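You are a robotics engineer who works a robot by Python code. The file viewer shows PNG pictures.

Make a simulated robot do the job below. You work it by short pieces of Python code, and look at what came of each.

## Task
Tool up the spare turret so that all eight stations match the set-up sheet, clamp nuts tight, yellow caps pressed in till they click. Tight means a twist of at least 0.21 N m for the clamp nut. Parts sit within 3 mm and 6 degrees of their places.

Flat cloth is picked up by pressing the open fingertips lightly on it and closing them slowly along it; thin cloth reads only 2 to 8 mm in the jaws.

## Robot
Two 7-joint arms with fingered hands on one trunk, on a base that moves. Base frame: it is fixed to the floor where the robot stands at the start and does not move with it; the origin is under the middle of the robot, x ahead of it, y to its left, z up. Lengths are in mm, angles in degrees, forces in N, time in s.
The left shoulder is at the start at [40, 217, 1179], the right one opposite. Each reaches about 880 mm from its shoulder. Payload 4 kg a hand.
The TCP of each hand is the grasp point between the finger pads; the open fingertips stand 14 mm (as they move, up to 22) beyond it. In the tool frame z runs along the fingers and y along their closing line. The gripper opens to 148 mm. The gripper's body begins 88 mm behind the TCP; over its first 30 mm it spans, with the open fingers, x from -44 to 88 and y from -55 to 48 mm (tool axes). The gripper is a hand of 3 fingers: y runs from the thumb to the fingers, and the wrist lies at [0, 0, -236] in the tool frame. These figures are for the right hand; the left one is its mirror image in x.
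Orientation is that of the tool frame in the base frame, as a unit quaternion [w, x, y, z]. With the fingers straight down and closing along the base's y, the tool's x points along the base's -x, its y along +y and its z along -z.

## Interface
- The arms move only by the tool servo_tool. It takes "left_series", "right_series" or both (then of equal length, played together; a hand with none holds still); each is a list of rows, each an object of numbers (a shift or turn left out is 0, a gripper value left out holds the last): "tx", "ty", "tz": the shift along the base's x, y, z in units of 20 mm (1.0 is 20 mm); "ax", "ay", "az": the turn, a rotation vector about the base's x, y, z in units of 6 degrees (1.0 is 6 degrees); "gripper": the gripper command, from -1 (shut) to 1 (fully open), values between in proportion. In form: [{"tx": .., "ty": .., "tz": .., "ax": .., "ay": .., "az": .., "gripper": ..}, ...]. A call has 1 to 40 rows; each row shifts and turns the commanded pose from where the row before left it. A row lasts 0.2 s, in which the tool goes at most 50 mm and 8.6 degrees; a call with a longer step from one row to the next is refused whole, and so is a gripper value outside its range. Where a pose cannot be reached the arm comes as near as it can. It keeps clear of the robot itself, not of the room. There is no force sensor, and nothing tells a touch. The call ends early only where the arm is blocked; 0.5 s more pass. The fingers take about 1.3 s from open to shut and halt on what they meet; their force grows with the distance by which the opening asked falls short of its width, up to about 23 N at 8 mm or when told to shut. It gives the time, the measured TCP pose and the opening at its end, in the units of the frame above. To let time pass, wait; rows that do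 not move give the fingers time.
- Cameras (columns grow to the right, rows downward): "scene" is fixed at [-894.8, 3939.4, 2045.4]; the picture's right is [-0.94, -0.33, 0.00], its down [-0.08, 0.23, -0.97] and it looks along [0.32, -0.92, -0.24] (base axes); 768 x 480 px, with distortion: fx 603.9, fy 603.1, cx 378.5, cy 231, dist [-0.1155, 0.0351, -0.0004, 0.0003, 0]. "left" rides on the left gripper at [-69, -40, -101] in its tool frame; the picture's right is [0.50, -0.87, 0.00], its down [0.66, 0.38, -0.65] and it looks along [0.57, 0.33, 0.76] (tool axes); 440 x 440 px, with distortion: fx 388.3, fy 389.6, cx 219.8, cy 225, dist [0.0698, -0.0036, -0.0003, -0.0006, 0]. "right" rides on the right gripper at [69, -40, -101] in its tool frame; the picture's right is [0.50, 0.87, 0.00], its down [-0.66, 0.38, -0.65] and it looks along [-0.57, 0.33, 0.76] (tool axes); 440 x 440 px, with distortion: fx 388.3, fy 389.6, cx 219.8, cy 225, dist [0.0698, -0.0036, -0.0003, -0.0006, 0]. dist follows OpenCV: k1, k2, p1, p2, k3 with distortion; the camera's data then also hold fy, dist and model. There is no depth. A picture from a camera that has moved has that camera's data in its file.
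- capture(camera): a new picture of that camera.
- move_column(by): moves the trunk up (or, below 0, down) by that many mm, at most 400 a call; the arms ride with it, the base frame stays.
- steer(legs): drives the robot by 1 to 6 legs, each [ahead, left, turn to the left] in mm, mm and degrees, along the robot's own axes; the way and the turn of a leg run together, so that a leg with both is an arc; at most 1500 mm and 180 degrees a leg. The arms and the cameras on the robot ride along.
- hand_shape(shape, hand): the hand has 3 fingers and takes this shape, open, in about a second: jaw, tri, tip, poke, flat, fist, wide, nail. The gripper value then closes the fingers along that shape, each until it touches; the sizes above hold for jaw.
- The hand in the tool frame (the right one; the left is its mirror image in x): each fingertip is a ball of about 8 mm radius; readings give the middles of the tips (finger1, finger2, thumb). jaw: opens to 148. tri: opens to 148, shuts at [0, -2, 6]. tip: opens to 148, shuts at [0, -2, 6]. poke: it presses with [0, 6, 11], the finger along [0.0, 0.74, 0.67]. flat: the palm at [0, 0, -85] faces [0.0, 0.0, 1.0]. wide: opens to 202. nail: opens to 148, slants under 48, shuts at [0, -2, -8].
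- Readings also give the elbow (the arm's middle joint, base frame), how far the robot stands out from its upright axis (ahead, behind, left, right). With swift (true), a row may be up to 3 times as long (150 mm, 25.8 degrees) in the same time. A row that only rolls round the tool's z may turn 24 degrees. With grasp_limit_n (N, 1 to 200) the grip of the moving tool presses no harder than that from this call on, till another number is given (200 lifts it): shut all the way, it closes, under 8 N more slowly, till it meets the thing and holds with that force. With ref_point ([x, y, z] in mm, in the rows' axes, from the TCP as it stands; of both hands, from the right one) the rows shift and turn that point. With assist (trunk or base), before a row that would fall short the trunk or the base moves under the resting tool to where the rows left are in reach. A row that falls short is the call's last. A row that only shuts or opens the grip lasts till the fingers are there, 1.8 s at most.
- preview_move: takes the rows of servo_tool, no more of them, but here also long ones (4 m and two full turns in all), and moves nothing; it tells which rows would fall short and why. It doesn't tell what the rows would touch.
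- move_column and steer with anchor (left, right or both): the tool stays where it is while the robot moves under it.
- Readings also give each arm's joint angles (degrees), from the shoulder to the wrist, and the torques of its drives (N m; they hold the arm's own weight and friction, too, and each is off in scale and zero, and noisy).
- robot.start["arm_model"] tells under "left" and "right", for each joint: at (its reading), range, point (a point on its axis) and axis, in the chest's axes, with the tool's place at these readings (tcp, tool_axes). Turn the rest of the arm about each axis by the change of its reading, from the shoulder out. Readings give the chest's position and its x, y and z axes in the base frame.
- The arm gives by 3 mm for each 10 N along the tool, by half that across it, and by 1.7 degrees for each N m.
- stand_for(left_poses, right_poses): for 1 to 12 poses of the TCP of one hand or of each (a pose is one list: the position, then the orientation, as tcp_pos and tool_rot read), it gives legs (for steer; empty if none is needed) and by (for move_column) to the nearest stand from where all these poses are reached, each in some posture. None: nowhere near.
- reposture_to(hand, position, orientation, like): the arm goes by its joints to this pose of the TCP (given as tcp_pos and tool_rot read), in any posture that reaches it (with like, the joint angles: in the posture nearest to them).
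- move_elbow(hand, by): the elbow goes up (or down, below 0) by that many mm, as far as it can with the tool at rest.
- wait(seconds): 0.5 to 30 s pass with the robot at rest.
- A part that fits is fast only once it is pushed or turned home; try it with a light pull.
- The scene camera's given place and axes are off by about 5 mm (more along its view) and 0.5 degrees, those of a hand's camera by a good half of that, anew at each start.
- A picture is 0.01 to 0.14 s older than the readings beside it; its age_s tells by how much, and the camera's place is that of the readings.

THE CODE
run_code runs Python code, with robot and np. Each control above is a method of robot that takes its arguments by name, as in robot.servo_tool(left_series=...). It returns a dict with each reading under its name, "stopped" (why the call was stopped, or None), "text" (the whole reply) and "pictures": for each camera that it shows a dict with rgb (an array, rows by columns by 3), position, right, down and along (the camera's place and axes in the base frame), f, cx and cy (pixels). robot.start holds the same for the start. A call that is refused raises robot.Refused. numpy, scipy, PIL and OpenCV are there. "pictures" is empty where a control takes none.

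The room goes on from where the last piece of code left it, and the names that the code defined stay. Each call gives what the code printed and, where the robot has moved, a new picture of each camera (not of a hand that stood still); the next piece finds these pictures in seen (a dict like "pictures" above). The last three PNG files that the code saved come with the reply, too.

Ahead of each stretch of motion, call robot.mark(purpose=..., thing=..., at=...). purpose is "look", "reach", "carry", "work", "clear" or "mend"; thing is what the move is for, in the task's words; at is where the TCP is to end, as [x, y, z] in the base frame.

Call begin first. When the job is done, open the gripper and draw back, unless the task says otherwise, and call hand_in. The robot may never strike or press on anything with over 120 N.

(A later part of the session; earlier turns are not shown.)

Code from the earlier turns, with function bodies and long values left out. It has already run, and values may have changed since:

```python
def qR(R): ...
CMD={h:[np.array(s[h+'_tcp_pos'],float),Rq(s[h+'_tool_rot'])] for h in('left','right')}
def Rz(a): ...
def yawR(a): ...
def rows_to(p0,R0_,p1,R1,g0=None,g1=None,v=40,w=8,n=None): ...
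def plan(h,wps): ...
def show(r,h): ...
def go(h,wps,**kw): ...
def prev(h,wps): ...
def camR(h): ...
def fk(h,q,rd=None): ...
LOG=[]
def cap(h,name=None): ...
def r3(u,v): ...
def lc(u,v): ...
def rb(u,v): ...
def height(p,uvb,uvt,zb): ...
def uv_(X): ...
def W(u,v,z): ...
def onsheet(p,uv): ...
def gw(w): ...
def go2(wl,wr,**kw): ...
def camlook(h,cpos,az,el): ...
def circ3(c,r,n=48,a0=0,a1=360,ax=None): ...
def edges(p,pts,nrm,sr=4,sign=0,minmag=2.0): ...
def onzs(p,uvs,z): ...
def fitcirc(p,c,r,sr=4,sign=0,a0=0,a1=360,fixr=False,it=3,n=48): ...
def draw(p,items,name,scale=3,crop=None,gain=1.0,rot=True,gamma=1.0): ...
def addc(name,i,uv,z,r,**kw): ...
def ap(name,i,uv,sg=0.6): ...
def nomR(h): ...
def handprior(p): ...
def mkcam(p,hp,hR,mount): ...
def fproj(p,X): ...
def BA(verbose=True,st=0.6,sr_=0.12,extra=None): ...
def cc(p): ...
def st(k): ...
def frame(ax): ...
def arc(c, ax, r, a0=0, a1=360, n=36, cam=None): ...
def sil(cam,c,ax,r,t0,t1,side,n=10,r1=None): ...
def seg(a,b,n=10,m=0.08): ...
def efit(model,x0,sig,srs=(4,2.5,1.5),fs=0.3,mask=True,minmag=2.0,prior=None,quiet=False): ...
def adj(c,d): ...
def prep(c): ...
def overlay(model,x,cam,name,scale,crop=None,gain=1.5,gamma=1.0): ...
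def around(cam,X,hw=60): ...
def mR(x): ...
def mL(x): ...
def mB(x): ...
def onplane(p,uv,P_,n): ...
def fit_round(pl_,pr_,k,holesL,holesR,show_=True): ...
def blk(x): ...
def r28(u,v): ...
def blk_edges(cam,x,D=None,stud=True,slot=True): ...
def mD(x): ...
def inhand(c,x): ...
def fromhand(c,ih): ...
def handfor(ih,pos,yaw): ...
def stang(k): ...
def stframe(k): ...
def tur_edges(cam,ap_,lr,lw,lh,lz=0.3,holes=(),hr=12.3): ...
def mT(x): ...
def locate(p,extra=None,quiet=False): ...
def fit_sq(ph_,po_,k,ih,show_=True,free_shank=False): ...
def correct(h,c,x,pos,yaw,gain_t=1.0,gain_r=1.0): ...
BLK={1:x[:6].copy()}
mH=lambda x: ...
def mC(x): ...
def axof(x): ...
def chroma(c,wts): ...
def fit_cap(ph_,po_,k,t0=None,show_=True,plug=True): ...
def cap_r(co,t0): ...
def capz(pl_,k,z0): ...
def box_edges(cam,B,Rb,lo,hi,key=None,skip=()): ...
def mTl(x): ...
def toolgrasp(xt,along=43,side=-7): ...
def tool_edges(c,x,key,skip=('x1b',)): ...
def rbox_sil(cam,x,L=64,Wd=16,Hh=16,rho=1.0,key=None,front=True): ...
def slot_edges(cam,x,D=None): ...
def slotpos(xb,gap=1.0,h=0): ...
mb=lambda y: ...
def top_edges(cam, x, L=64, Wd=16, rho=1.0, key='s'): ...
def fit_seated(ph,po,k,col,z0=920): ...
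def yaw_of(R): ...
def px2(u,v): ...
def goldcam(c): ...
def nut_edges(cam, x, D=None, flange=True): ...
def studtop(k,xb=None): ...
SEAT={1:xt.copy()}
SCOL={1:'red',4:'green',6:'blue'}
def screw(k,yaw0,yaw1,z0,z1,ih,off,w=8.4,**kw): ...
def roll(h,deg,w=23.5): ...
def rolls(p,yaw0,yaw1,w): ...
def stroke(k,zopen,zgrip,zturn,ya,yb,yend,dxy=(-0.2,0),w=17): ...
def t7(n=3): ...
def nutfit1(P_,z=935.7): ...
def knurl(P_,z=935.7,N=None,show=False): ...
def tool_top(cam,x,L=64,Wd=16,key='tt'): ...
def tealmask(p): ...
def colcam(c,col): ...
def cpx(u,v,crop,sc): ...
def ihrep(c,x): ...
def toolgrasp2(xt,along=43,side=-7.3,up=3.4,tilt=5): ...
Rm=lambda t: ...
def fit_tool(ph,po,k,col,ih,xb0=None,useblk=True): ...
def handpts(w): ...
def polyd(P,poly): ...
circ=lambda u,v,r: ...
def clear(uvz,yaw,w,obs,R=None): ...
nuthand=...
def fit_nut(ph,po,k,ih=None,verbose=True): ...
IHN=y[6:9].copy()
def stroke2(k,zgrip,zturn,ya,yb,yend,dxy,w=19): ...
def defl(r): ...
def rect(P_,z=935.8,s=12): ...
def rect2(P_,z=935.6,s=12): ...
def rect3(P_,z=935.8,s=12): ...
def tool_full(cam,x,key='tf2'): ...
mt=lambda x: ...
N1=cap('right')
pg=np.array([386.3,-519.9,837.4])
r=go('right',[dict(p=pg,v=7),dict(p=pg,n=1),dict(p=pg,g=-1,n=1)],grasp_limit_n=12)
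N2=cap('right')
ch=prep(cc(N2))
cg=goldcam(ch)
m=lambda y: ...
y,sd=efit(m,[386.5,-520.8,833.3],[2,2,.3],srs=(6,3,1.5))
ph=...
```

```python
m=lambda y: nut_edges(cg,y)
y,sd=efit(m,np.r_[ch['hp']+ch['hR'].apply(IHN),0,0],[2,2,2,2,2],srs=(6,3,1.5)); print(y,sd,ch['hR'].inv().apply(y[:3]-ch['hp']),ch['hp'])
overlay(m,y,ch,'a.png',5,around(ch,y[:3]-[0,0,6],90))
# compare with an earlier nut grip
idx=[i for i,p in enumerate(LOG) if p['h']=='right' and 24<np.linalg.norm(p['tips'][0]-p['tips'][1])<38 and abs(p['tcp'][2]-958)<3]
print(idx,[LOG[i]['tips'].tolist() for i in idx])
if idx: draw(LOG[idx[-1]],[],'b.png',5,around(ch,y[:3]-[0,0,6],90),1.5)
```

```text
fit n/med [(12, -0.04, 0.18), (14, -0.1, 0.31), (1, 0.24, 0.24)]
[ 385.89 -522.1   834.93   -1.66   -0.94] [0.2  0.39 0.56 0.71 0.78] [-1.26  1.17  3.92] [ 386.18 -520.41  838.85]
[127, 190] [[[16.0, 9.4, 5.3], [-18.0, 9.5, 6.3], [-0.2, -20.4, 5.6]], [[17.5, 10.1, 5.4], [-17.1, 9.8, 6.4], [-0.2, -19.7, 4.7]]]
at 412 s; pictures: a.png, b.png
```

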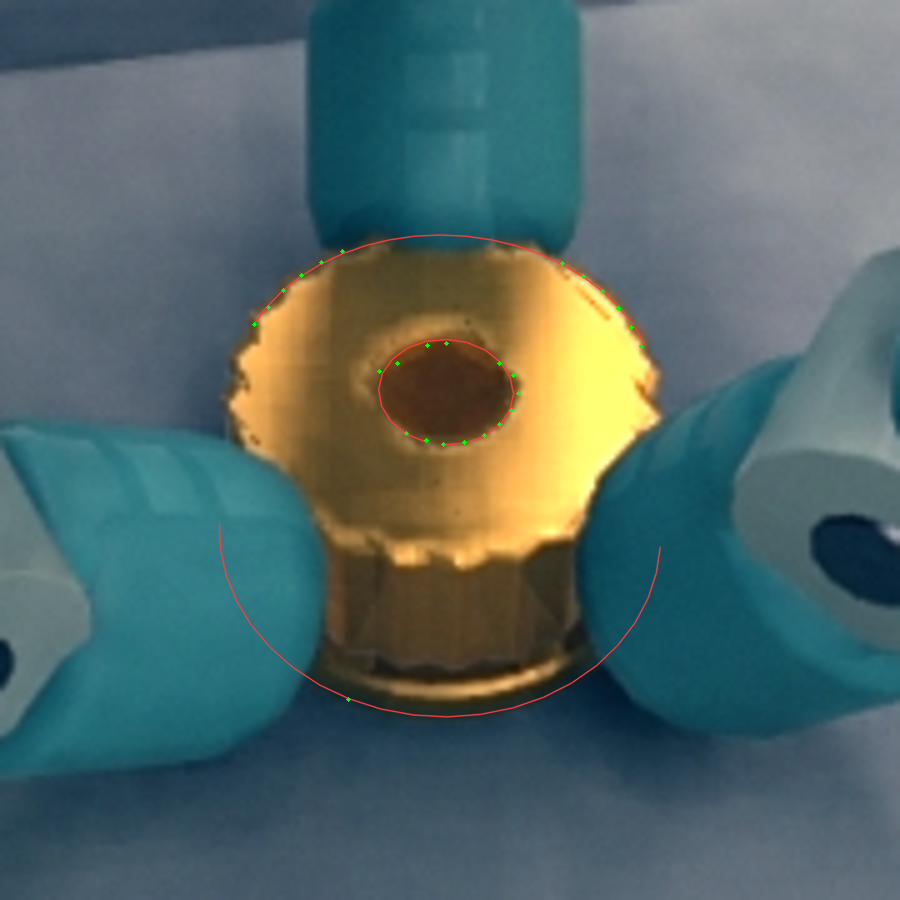

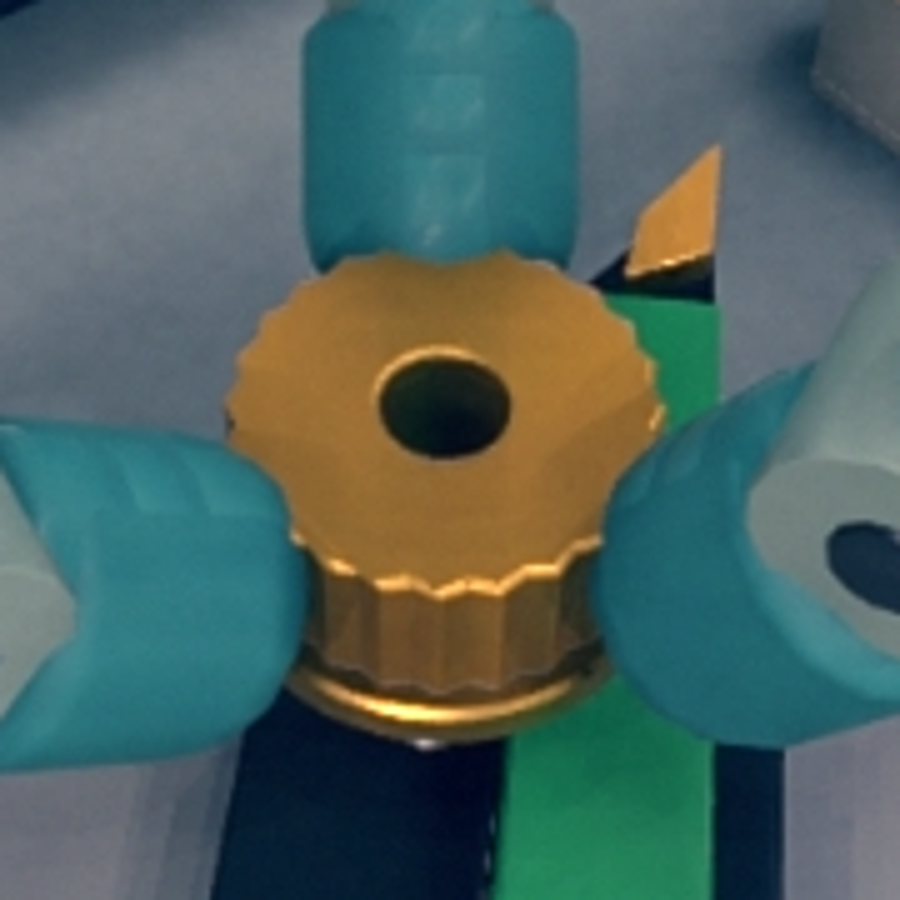

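```python
IHN0=IHN.copy(); IHN=np.array([-1.0,1.0,3.9])
ph,Rh=nuthand(6,264,7)
robot.mark(purpose='carry',thing='clamp nut to station 6',at=ph.round(0).tolist())
wps=[dict(p=pg+[0,0,16],v=8),dict(p=pg+[10,30,90],v=35),dict(p=W(540,-100,995),R=yawR(238)),dict(p=ph+[-5,-18,22],R=Rh),dict(p=ph,v=12)]
r=go('right',wps); print(r['right_fingertips'])
Ph=cap('right'); Po=cap('left')
c,xn,d=fit_nut(Ph,Po,6)
m,y,ch,co=fit_nut.last
cA=adj(ch,y[:6])
overlay(m,y,ch,'a.png',2.4); overlay(m,y,co,'b.png',8,around(co,studtop(6)+[0,0,8],55))
```

```text
right t 417.7 pos [607.1  17.4 960.5] err [ 1.6  -1.46  2.26] roterr [-0.08  0.09 -0.65] w 25.6 stop None
   J [102.5, -4.9, -108.5, 65.7, -98.1, 92.9, -147.8] T [21.61, 1.53, 5.2, -2.97, 0.14, -0.05, -0.08]
[[15.4, 10.1, 5.4], [-19.5, 11.4, 6.6], [0.4, -17.0, 4.5]]
cap 237 right cam-in-read [ 69.25 -42.15 -99.65] cam-in-cmd [  68.59  -39.49 -101.86]
cap 238 left cam-in-read [ -70.07  -40.   -100.67] cam-in-cmd [ -69.77  -40.44 -101.44]
  fit n/med [(2, 0.05, 0.17), (9, 0.16, 0.16), (2, 0.05, 0.47), (14, 0.05, 0.06), (6, -0.17, 0.17), (6, -0.04, 0.12), 0, 0, 0, 0, (12, 0.07, 0.34), (10, -0.16, 0.16), (7, -0.03, 0.19), (8, -0.14, 0.17), (8, -0.09, 0.13), (2, 0.16, 0.16)]
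camadj [-1.25  0.26 -0.7   0.03 -0.01  0.03] inhand [-0.56  1.73  2.86] tilt [-0.05 -0.08] sd [0.14 0.16 0.19] [0.16 0.12 0.21 0.76 0.68]
bottom - stud top [-0.46 -0.83  8.11] top-stud [-0.47 -0.85 23.31] top z 956.2511733683576 hand-cmd [-0.64 -0.9   0.87]
at 418 s; pictures: scene, right, a.png, b.png
```

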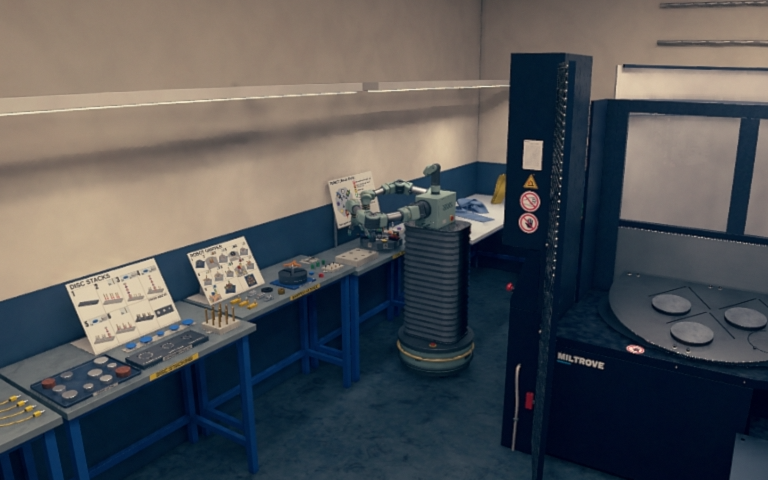

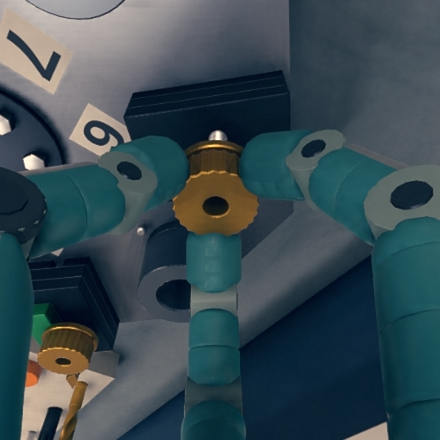

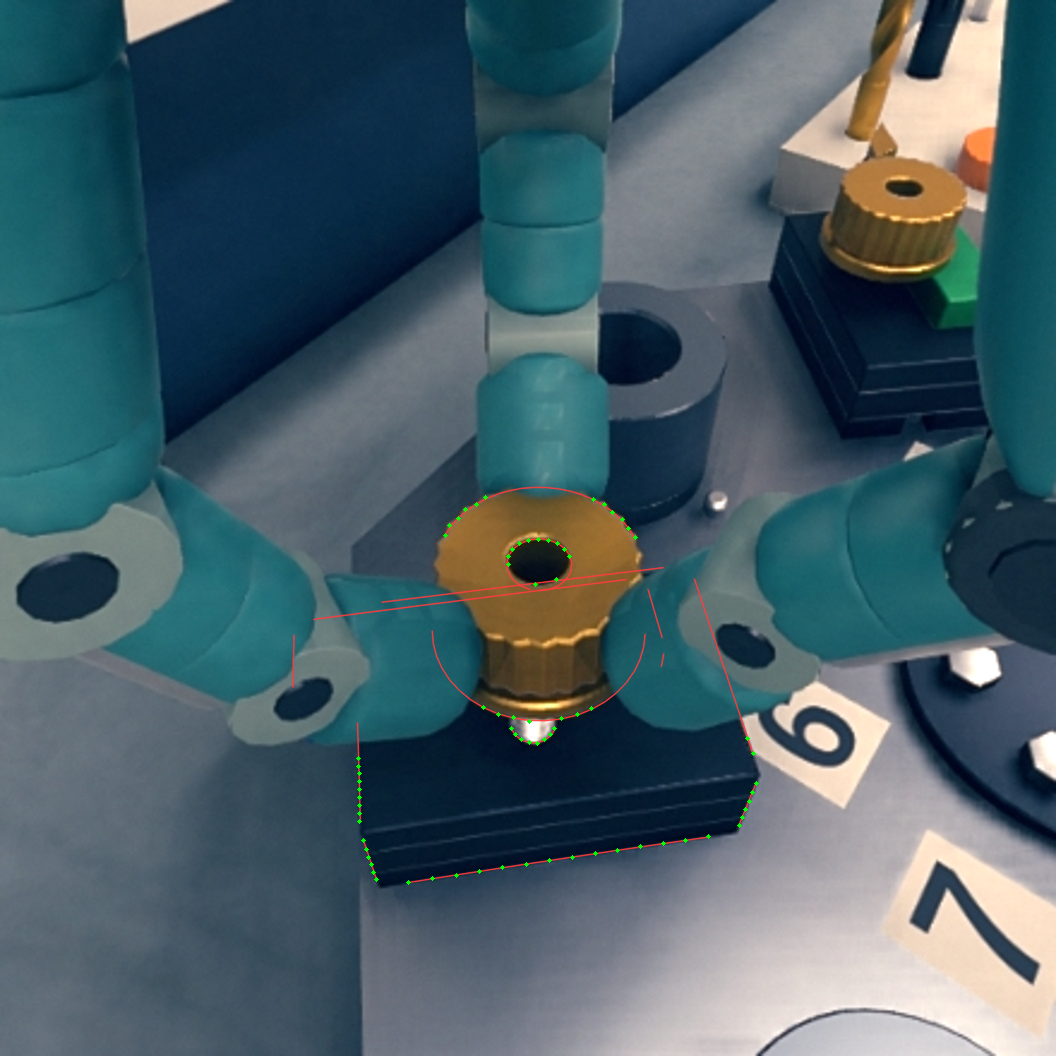

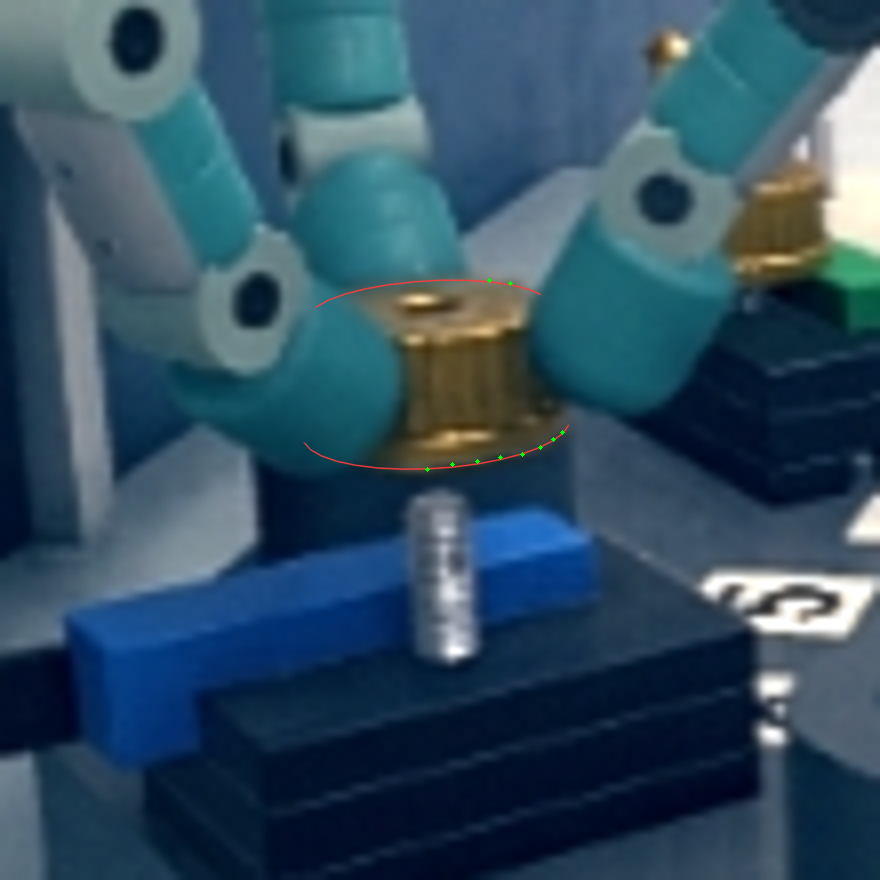

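```python
IHN=y[6:9].copy()
p2,R2=nuthand(6,279,1.5,off=(-0.3,-0.6,0.85))
r=go('right',[dict(p=p2,R=R2,n=3)]); print(r['right_fingertips'])
Ph=cap('right'); Po=cap('left')
c,xn,d=fit_nut(Ph,Po,6)
m,y,ch,co=fit_nut.last
overlay(m,y,ch,'a.png',4,around(ch,xn[:3]-[0,0,15],120)); overlay(m,y,co,'b.png',10,around(co,studtop(6)+[0,0,4],45))
```

```text
right t 418.9 pos [603.8  17.5 953.5] err [-1.7  -1.44  1.85] roterr [-0.26  0.22 -0.49] w 25.1 stop None
   J [102.2, -5.1, -109.3, 65.7, -97.6, 92.1, -162.8] T [22.05, 0.8, 4.78, -2.9, 0.22, 0.0, -0.08]
[[15.4, 10.1, 5.4], [-19.5, 11.0, 4.4], [0.2, -17.6, 5.0]]
cap 239 right cam-in-read [  70.16  -40.15 -100.69] cam-in-cmd [  69.74  -40.99 -102.45]
cap 240 left cam-in-read [ -70.    -40.08 -100.53] cam-in-cmd [ -69.78  -40.55 -101.36]
  fit n/med [(5, 0.12, 0.12), 0, (3, -0.26, 0.62), (14, 0.06, 0.06), (6, -0.16, 0.16), (6, 0.19, 0.19), (6, -0.0, 0.06), 0, (1, -0.3, 0.3), 0, (11, 0.1, 0.44), (10, -0.11, 0.16), (9, -0.01, 0.07), (4, 0.2, 0.33), (8, 0.07, 0.2), (7, -0.04, 0.12)]
camadj [ 0.62 -0.65 -0.49  0.03 -0.03 -0.03] inhand [-0.4   1.71  3.06] tilt [-0.25  0.41] sd [0.13 0.15 0.16] [0.13 0.11 0.18 0.74 0.6 ]
bottom - stud top [-0.9  -0.79  1.59] top-stud [-0.97 -0.68 16.79] top z 949.7328783377426 hand-cmd [-1.21 -1.41  1.14]
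at 419 s; pictures: scene, right, a.png, b.png
```

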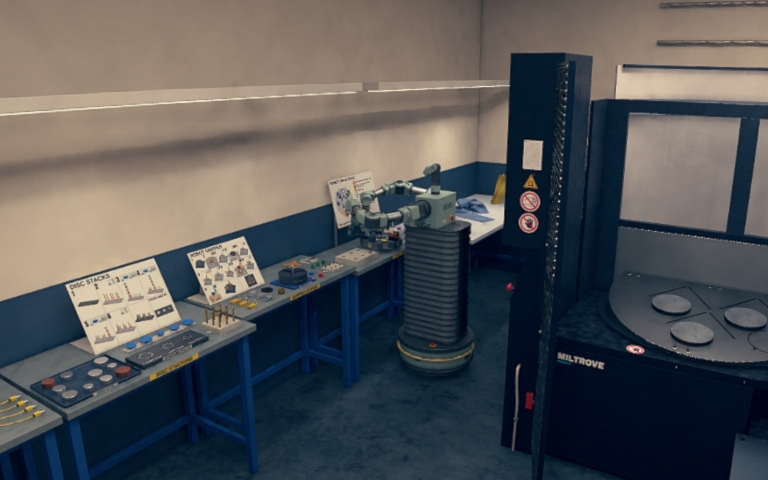

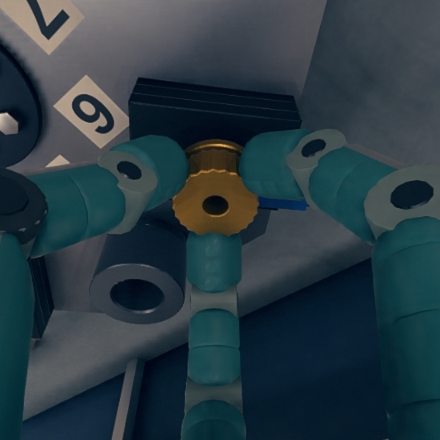

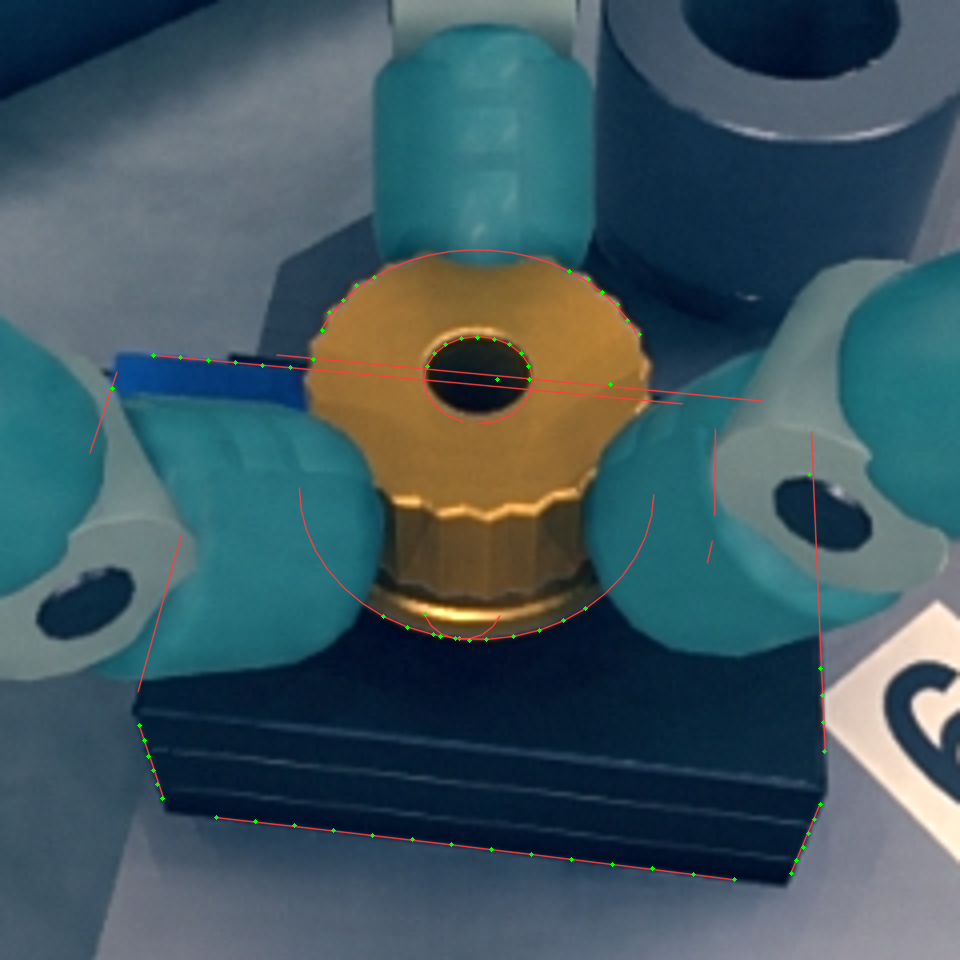

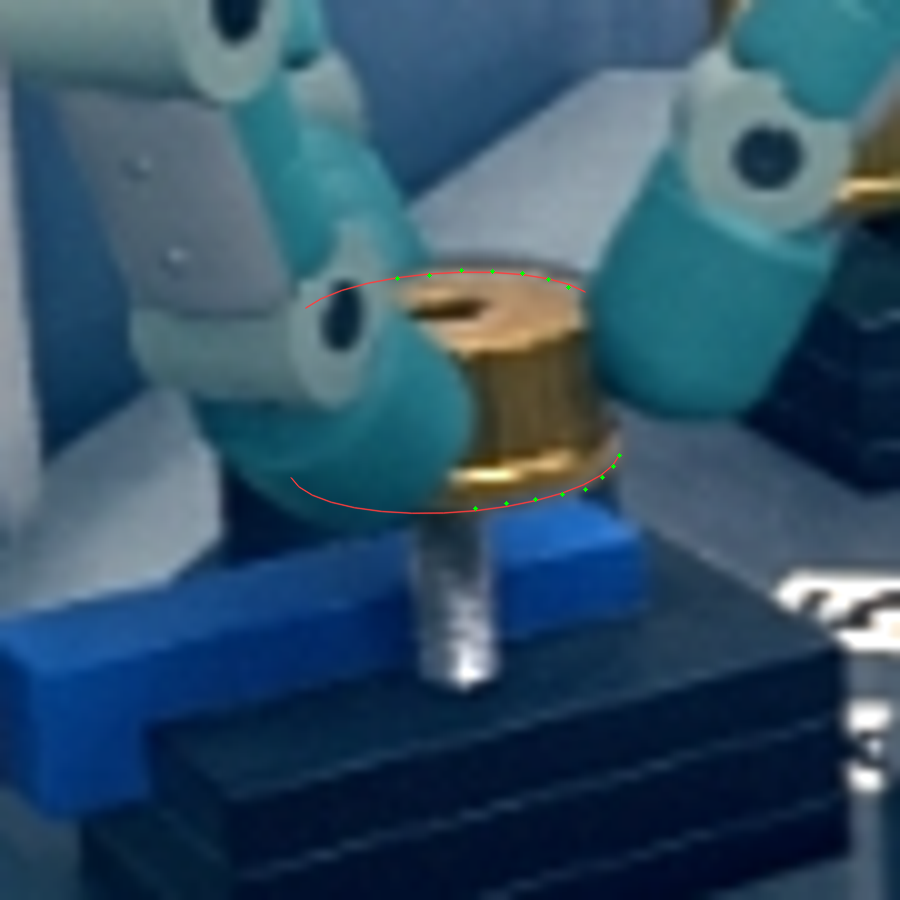

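```python
p3=CMD['right'][0]+[0.9,0.8,0]
r=go('right',[dict(p=p3+[0,0,-0.6],n=1),dict(p=p3+[0,0,-2.5],n=2),dict(p=np.r_[p3[:2],942.4],n=4)]); print(r['right_fingertips'])
Ph=cap('right'); Po=cap('left')
c,xn,d=fit_nut(Ph,Po,6)
m,y,ch,co=fit_nut.last
overlay(m,y,ch,'a.png',4,around(ch,xn[:3]-[0,0,15],120)); overlay(m,y,co,'b.png',10,around(co,studtop(6)+[0,0,0],45))
```

```text
right t 420.8 pos [605.3  18.8 945.2] err [-1.1  -0.94  2.8 ] roterr [-0.26  0.22 -0.49] w 25.0 stop None
   J [101.3, -5.2, -109.6, 65.5, -97.9, 91.4, -162.4] T [20.96, 0.96, 4.65, -2.84, 0.05, -0.06, -0.08]
[[17.1, 10.5, 5.4], [-19.5, 11.0, 4.4], [0.2, -17.6, 5.0]]
cap 241 right cam-in-read [ 68.41 -39.9  -99.29] cam-in-cmd [  68.38  -40.09 -102.  ]
cap 242 left cam-in-read [ -70.    -40.08 -100.53] cam-in-cmd [ -70.01  -40.78 -101.44]
  fit n/med [(4, 0.09, 0.27), 0, (3, -0.66, 0.66), (14, 0.12, 0.12), (6, -0.17, 0.17), (5, 0.28, 0.28), (9, -0.05, 0.05), 0, 0, 0, (10, 0.16, 0.33), (10, -0.14, 0.14), (9, -0.02, 0.16), (1, 0.77, 0.77), (8, -0.02, 0.14), (7, 0.18, 0.19)]
camadj [-0.37 -0.1  -0.2   0.05 -0.01 -0.1 ] inhand [-0.16  1.89  3.06] tilt [-0.06  0.82] sd [0.12 0.15 0.15] [0.14 0.12 0.18 0.75 0.63]
bottom - stud top [-0.05  0.28 -7.08] top-stud [-0.06  0.5   8.12] top z 941.0637214204721 hand-cmd [-1.35 -1.29  1.74]
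at 421 s; pictures: scene, right, a.png, b.png
```

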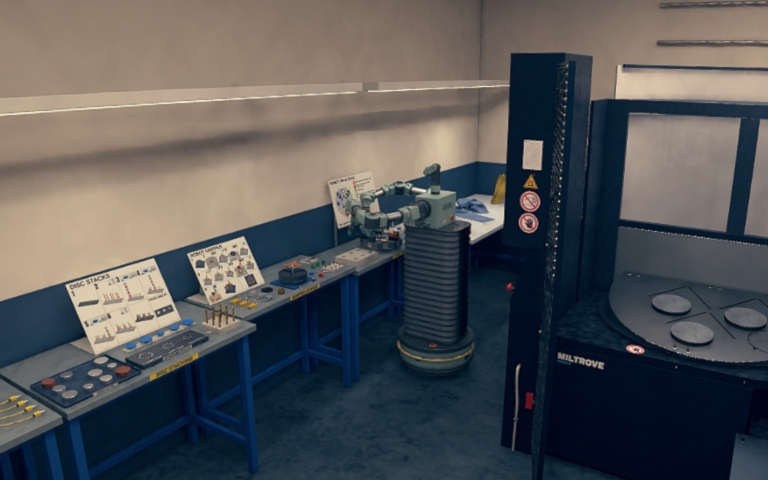

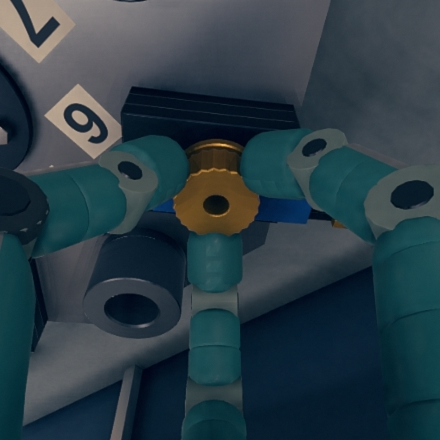

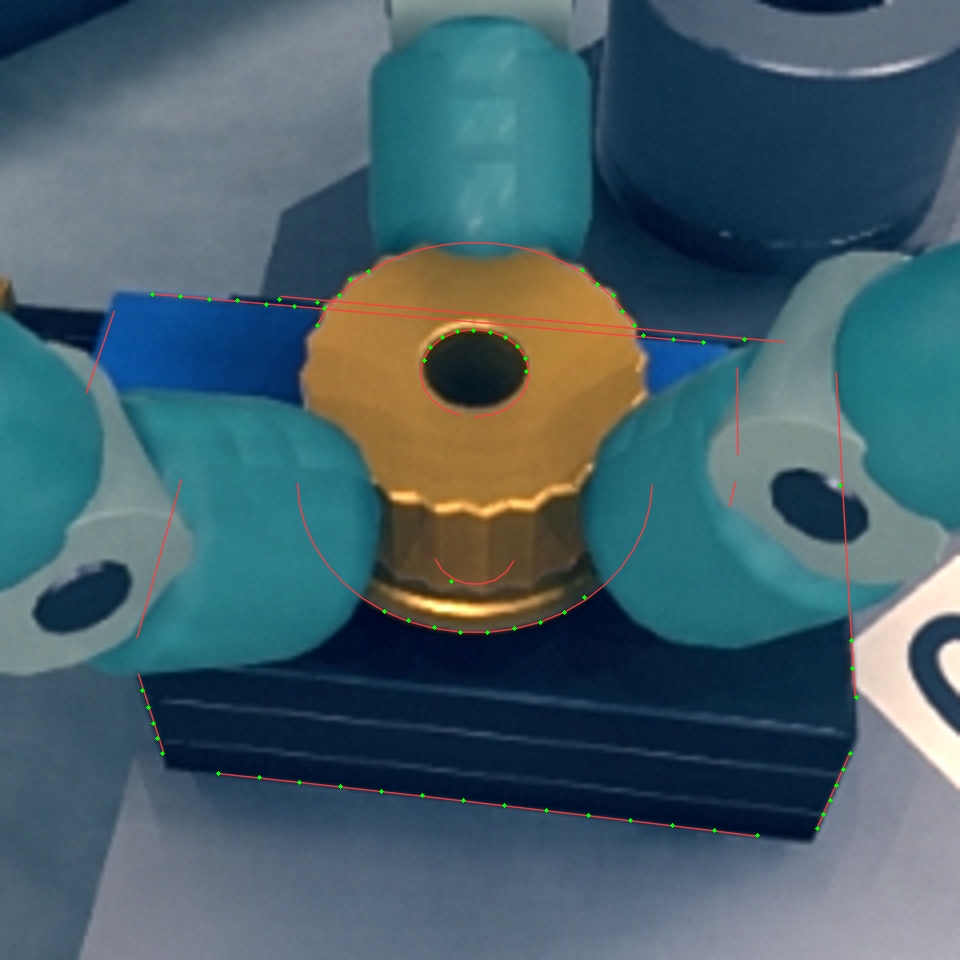

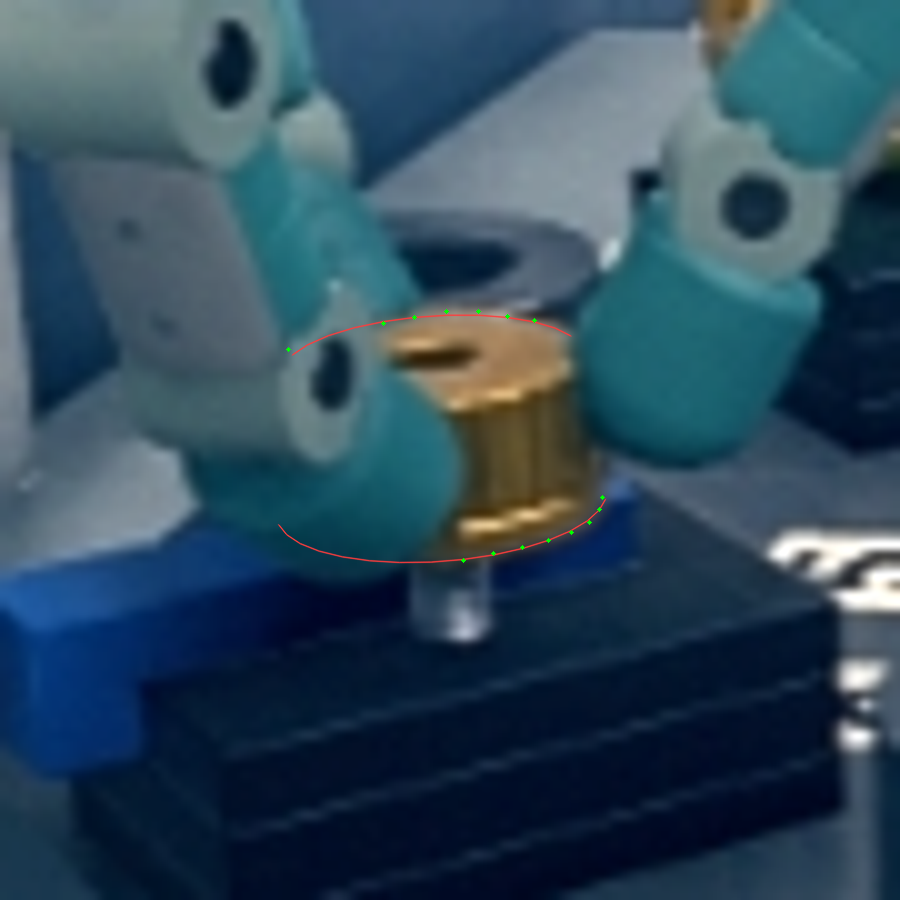

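```python
IHN=y[6:9].copy(); s6=studtop(6)
dxy=np.array([0.9,0.9])
def orbit(y0,y1,z0,z1,w,k0=1.0,k1=0.5):
    n=int(np.ceil(abs(y1-y0)/w)); out=[]
    for t in np.linspace(0,1,n+1)[1:]:
        R=yawR(y0+(y1-y0)*t); o=R.apply(np.r_[IHN[:2],0])[:2]*(k0+(k1-k0)*t)
        out.append(dict(p=np.r_[s6[:2]+dxy-o,z0+(z1-z0)*t],R=R,n=1))
    return out
wps=orbit(279,-48,942.2,941.5,17)
rr=prev('right',wps)
if 'every row is in reach' in rr['text']:
    robot.mark(purpose='work',thing='screw down the clamp nut at station 6',at=np.r_[s6[:2],941].round(0).tolist())
    r=go('right',wps,grasp_limit_n=16); print(r['right_fingertips'],defl(r))
    Ph=cap('right'); Po=cap('left')
    c,xn,d=fit_nut(Ph,Po,6)
    m,y,ch,co=fit_nut.last
    overlay(m,y,co,'b.png',10,around(co,studtop(6)+[0,0,0],45))
```

```text
20 every row is in reach
right fingertips at the last pose, as now bent (base frame): [[603.0, 37.0, 940.0], [628.0, 10.0, 940.0], [593.0, 5.0, 940.0]]
right t 425.4 pos [607.8  17.9 943.3] err [ 0.66 -0.48  1.8 ] roterr [-0.16  0.2  -0.67] w 25.3 stop None
   J [90.8, -3.3, -90.5, 65.4, -124.4, 109.2, 159.1] T [21.23, 0.48, 5.75, 0.1, 0.56, 0.65, 0.02]
[[16.3, 9.9, 5.7], [-16.1, 10.2, 4.1], [-0.4, -18.9, 4.8]] (np.float64(-1.3), np.float64(2.4))
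cap 243 right cam-in-read [  69.2   -40.95 -101.01] cam-in-cmd [  68.84  -39.52 -103.  ]
cap 244 left cam-in-read [ -70.08  -40.12 -100.59] cam-in-cmd [ -69.97  -40.98 -101.36]
  fit n/med [(12, -0.03, 0.07), (1, 0.0, 0.0), 0, (12, -0.01, 0.03), (3, 0.03, 0.12), 0, 0, 0, 0, (10, -0.22, 0.27), (11, -0.06, 0.21), (9, -0.25, 0.29), 0, (4, 0.47, 0.47), (1, 0.57, 0.57)]
camadj [ 0.21 -0.07 -0.29 -0.   -0.01  0.05] inhand [-0.71  1.17  5.06] tilt [-1.19  0.49] sd [0.16 0.15 0.31] [0.17 0.11 0.26 0.57 0.66]
bottom - stud top [  2.27  -0.52 -10.13] top-stud [ 1.96 -0.39  5.07] top z 938.006906350253 hand-cmd [ 0.48 -0.94  1.57]
at 425 s; pictures: scene, right, b.png
```

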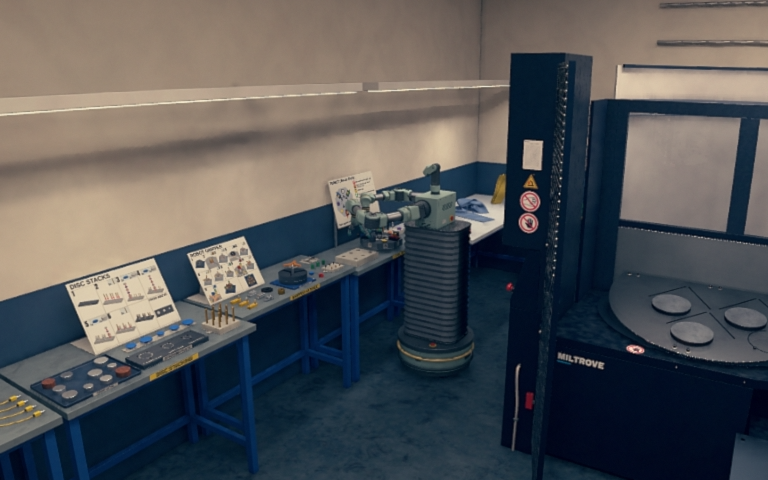

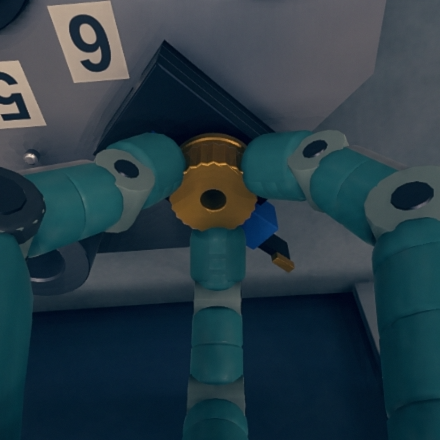

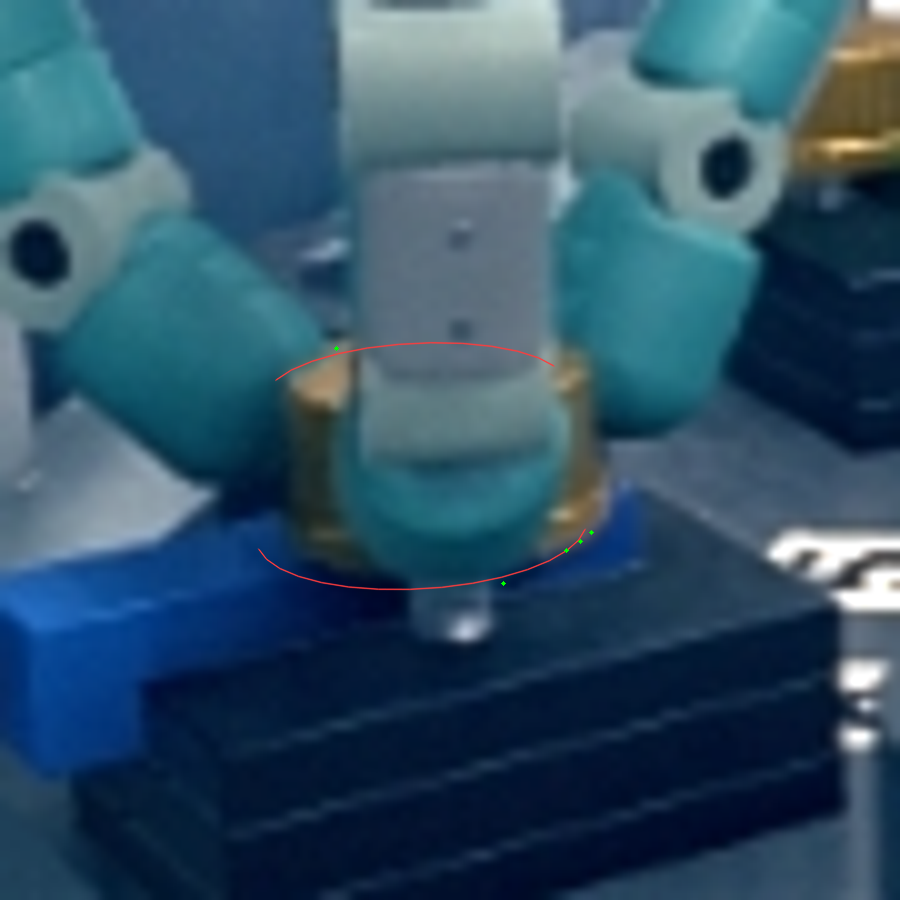

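```python
def nut_h(P_,k):
    ch=prep(cc(P_)); cg=goldcam(ch); xb=BLK[k].copy(); xb[4:]=0; chc=colcam(ch,SCOL[k])
    def m(y):
        c=adj(ch,y[:6]); return blk_edges(c,xb,stud=False)+top_edges(adj(chc,y[:6]),SEAT[k])+nut_edges(adj(cg,y[:6]),np.r_[studtop(k)[:2]+y[6:8],y[8],0,0])
    y,sd=efit(m,np.r_[np.zeros(8),ch['hp'][2]-3.6],[1,1,.8,.15,.15,.15,.15,.15,3],srs=(5,3,1.5),quiet=True); c=adj(ch,y[:6])
    print('nut top',y[8].round(2),sd[8].round(2),y[6:8],'hand-stud',c['hp'][:2]-studtop(k)[:2],'hand z',c['hp'][2].round(2),'hand-cmd',c['hp']-P_['cmd'][0]); return y,c
nut_h(LOG[241],6); nut_h(LOG[243],6)
def strokewps(k,zgrip,zturn,ya,yb,yend,dxy,w=19):
    s=studtop(k)[:2]+dxy; po=np.r_[s,zgrip+0.5];pg=np.r_[s,zgrip];pt=np.r_[s,zturn]
    return [dict(p=po,g=gw(39),n=1)]+rolls(po,ya,yb,23.5)+[dict(p=pg,n=1),dict(p=pg,g=-1,n=1),dict(p=pt,R=yawR(yb-8),n=1)]+rolls(pt,yb-8,yend,w)
rr=prev('right',[dict(g=gw(39),n=1)]+strokewps(6,942.4,941.4,-48,279,-48,np.array([0.5,0.9])))
```

```text
nut top 940.61 0.22 [0.05 0.12] hand-stud [-1.94  0.26] hand z 943.97 hand-cmd [-1.35 -1.42  1.57]
nut top 938.94 0.25 [ 0.04 -0.02] hand-stud [ 0.86 -0.9 ] hand z 941.86 hand-cmd [ 0.72 -1.23  0.36]
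36 every row is in reach
right fingertips at the last pose, as now bent (base frame): [[604.0, 37.0, 940.0], [626.0, 13.0, 940.0], [593.0, 5.0, 940.0]]
at 425 s; pictures: scene
```

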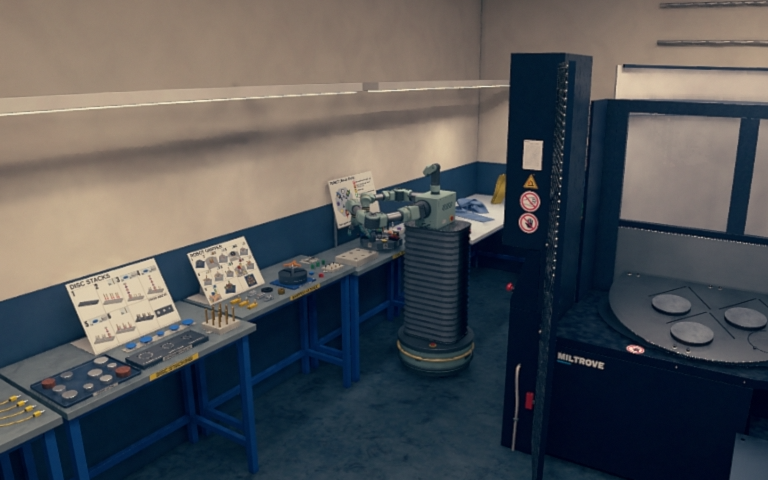

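```python
dxy=np.array([0.5,1.1])
r=go('right',[dict(g=gw(39),n=1)])
r=stroke2(6,942.0,941.1,-48,279,-50,dxy); print(defl(r))
Ph=cap('right'); nut_h(Ph,6)
```

```text
right t 426.7 pos [605.6  17.  944.4] err [-1.54 -1.38  2.9 ] roterr [-0.06  0.15 -0.41] w 40.2 stop None
   J [90.8, -3.2, -90.5, 65.5, -124.3, 109.2, 158.9] T [21.36, -0.64, 5.35, -0.43, 0.13, -0.12, -0.06]
right t 435.5 pos [607.2  18.4 944.4] err [-0.29 -0.76  3.3 ] roterr [-0.11  0.3  -0.82] w 25.4 stop None
   J [90.8, -3.4, -90.9, 65.3, -123.9, 108.9, 161.2] T [20.72, -1.29, 5.87, 0.29, 0.63, 0.25, 0.01]
[[16.0, 10.2, 5.0], [-16.8, 9.8, 5.3], [-0.3, -18.0, 6.1]]
(np.float64(-2.5), np.float64(0.3))
cap 245 right cam-in-read [ 68.78 -40.22 -99.16] cam-in-cmd [  68.77  -39.41 -102.8 ]
nut top 938.72 0.28 [0.03 0.12] hand-stud [ 0.08 -0.63] hand z 942.71 hand-cmd [-0.42 -1.73  1.61]
at 436 s; pictures: scene
```

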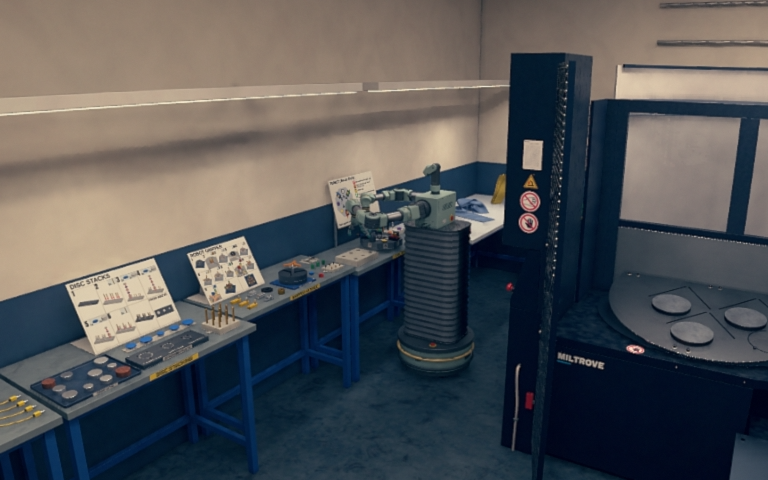

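```python
dxy=np.array([0.6,1.4])
r=go('right',[dict(g=gw(39),n=1)])
r=stroke2(6,940.8,939.8,-50,279,-50,dxy); print(defl(r))
Ph=cap('right'); y_,c_=nut_h(Ph,6)
if r['stopped'] is None and abs(r['right_joint torques'][6])<0.08 and 936.6<y_[8]<938.4:
    r=go('right',[dict(g=gw(39),n=1)])
    r=stroke2(6,939.8,939.0,-50,279,-50,dxy); print(defl(r))
    Ph=cap('right'); y_,c_=nut_h(Ph,6); Po=cap('left')
    draw(Po,[],'b.png',10,around(cc(Po),studtop(6),45),1.5)
```

```text
right t 436.8 pos [607.2  18.6 945.4] err [-0.29 -0.56  4.3 ] roterr [-0.1   0.05 -0.31] w 39.3 stop None
   J [90.9, -3.4, -90.9, 65.4, -123.9, 108.8, 161.0] T [21.95, -0.46, 5.46, -0.47, 0.14, 0.0, -0.01]
right t 445.6 pos [606.8  18.5 944.4] err [-0.79 -0.96  4.6 ] roterr [ 0.04  0.36 -0.21] w 24.4 stop None
   J [91.0, -3.6, -91.0, 64.9, -123.6, 108.7, 160.7] T [21.91, -1.23, 5.46, -0.44, 0.51, 0.12, -0.04]
[[16.1, 10.7, 5.2], [-17.3, 10.5, 5.7], [0.9, -18.9, 4.7]]
(np.float64(-3.6), np.float64(1.3))
cap 246 right cam-in-read [ 69.4  -38.52 -98.42] cam-in-cmd [  68.87  -39.07 -103.5 ]
nut top 937.02 0.26 [ 0.07 -0.  ] hand-stud [ 0.   -0.44] hand z 941.4 hand-cmd [-0.6  -1.84  1.6 ]
right t 446.8 pos [606.6  18.7 944.9] err [-0.99 -0.76  5.1 ] roterr [-0.32  0.4  -0.41] w 39.4 stop None
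   J [91.1, -3.6, -91.1, 64.8, -123.5, 108.8, 160.6] T [21.03, 0.08, 5.49, -0.64, 0.12, -0.08, -0.07]
right t 455.6 pos [608.   17.5 941.7] err [ 0.41 -1.96  2.7 ] roterr [-0.42  0.45 -0.41] w 25.4 stop None
   J [91.7, -3.7, -93.0, 64.7, -121.3, 107.0, 161.4] T [21.19, -1.94, 6.48, -0.03, 0.73, 0.13, 0.02]
[[15.4, 8.5, 5.3], [-16.9, 9.5, 5.6], [-0.5, -19.3, 5.3]]
(np.float64(1.1), np.float64(-0.7))
cap 247 right cam-in-read [ 70.22 -41.18 -98.41] cam-in-cmd [  68.81  -40.55 -101.5 ]
nut top 936.01 0.26 [0.01 0.04] hand-stud [ 0.49 -0.63] hand z 939.72 hand-cmd [-0.11 -2.03  0.72]
cap 248 left cam-in-read [ -70.    -39.97 -100.61] cam-in-cmd [ -69.65  -40.61 -101.31]
at 456 s; pictures: scene, b.png
```

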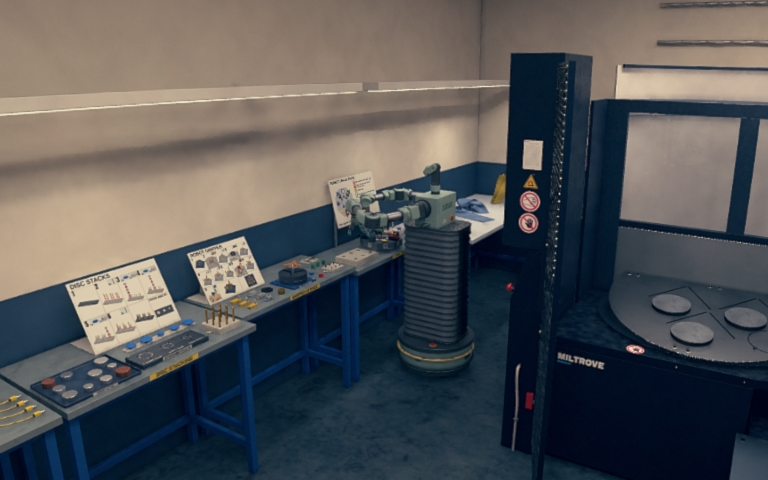

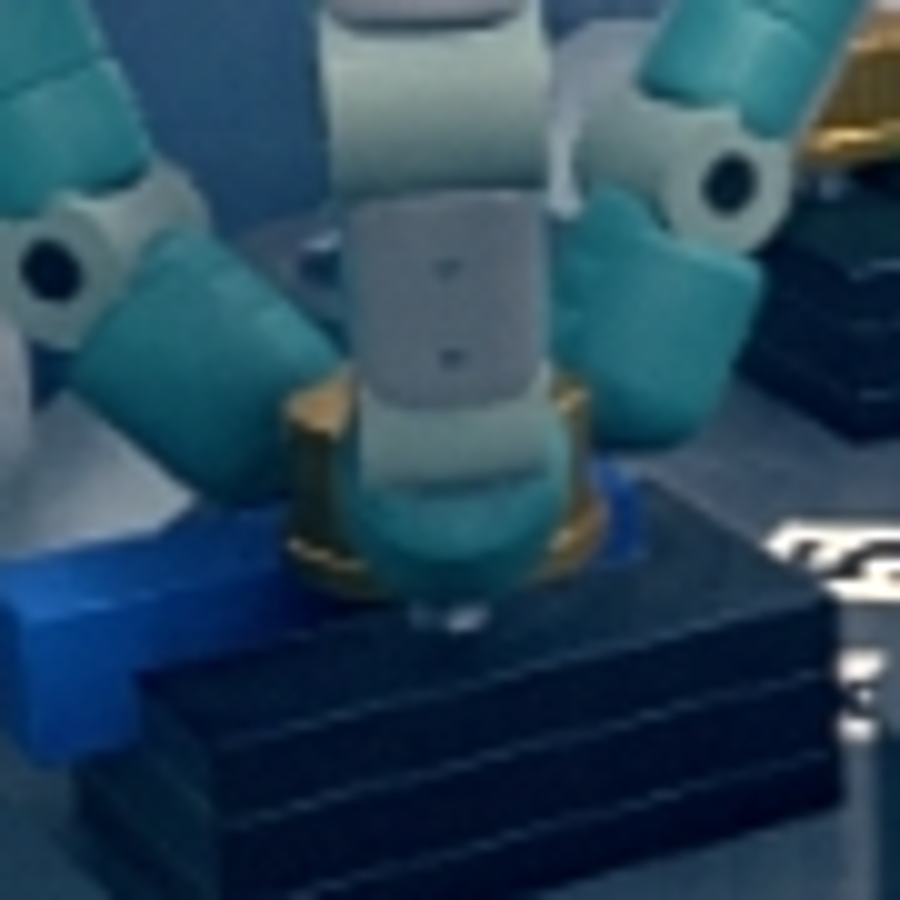

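```python
dxy=np.array([0.4,1.7])
r=go('right',[dict(g=gw(39),n=1)],grasp_limit_n=200)
r=stroke2(6,938.9,938.3,-50,230,50,dxy,w=15); print(defl(r), r['right_joint torques'][6])
Ph=cap('right'); y_,c_=nut_h(Ph,6)
draw(Ph,[],'a.png',2.2,None,1.5)
```

```text
right t 456.8 pos [606.7  19.  943.6] err [-0.89 -0.46  4.6 ] roterr [-0.1   0.05 -0.31] w 39.6 stop None
   J [91.7, -3.5, -92.7, 65.4, -121.4, 106.7, 162.0] T [20.76, 0.38, 5.34, -0.59, 0.1, -0.1, -0.07]
right t 464.0 pos [608.9  18.3 941.2] err [ 1.51 -1.46  2.9 ] roterr [-0.21 -0.35 -0.2 ] w 24.6 stop None
   J [95.6, -3.9, -100.2, 65.4, -111.6, 99.3, 64.9] T [19.55, -0.14, 5.22, -0.6, 0.85, 0.76, 0.15]
[[17.2, 9.1, 4.6], [-16.1, 10.2, 5.3], [0.0, -18.4, 5.2]]
(np.float64(2.1), np.float64(2.4)) 0.15
cap 249 right cam-in-read [  69.28  -38.68 -101.  ] cam-in-cmd [  69.67  -39.8  -104.1 ]
nut top 935.96 0.26 [-0.1   0.03] hand-stud [1.39 0.78] hand z 940.49 hand-cmd [ 0.99 -0.92  2.19]
at 464 s; pictures: scene, right, a.png
```

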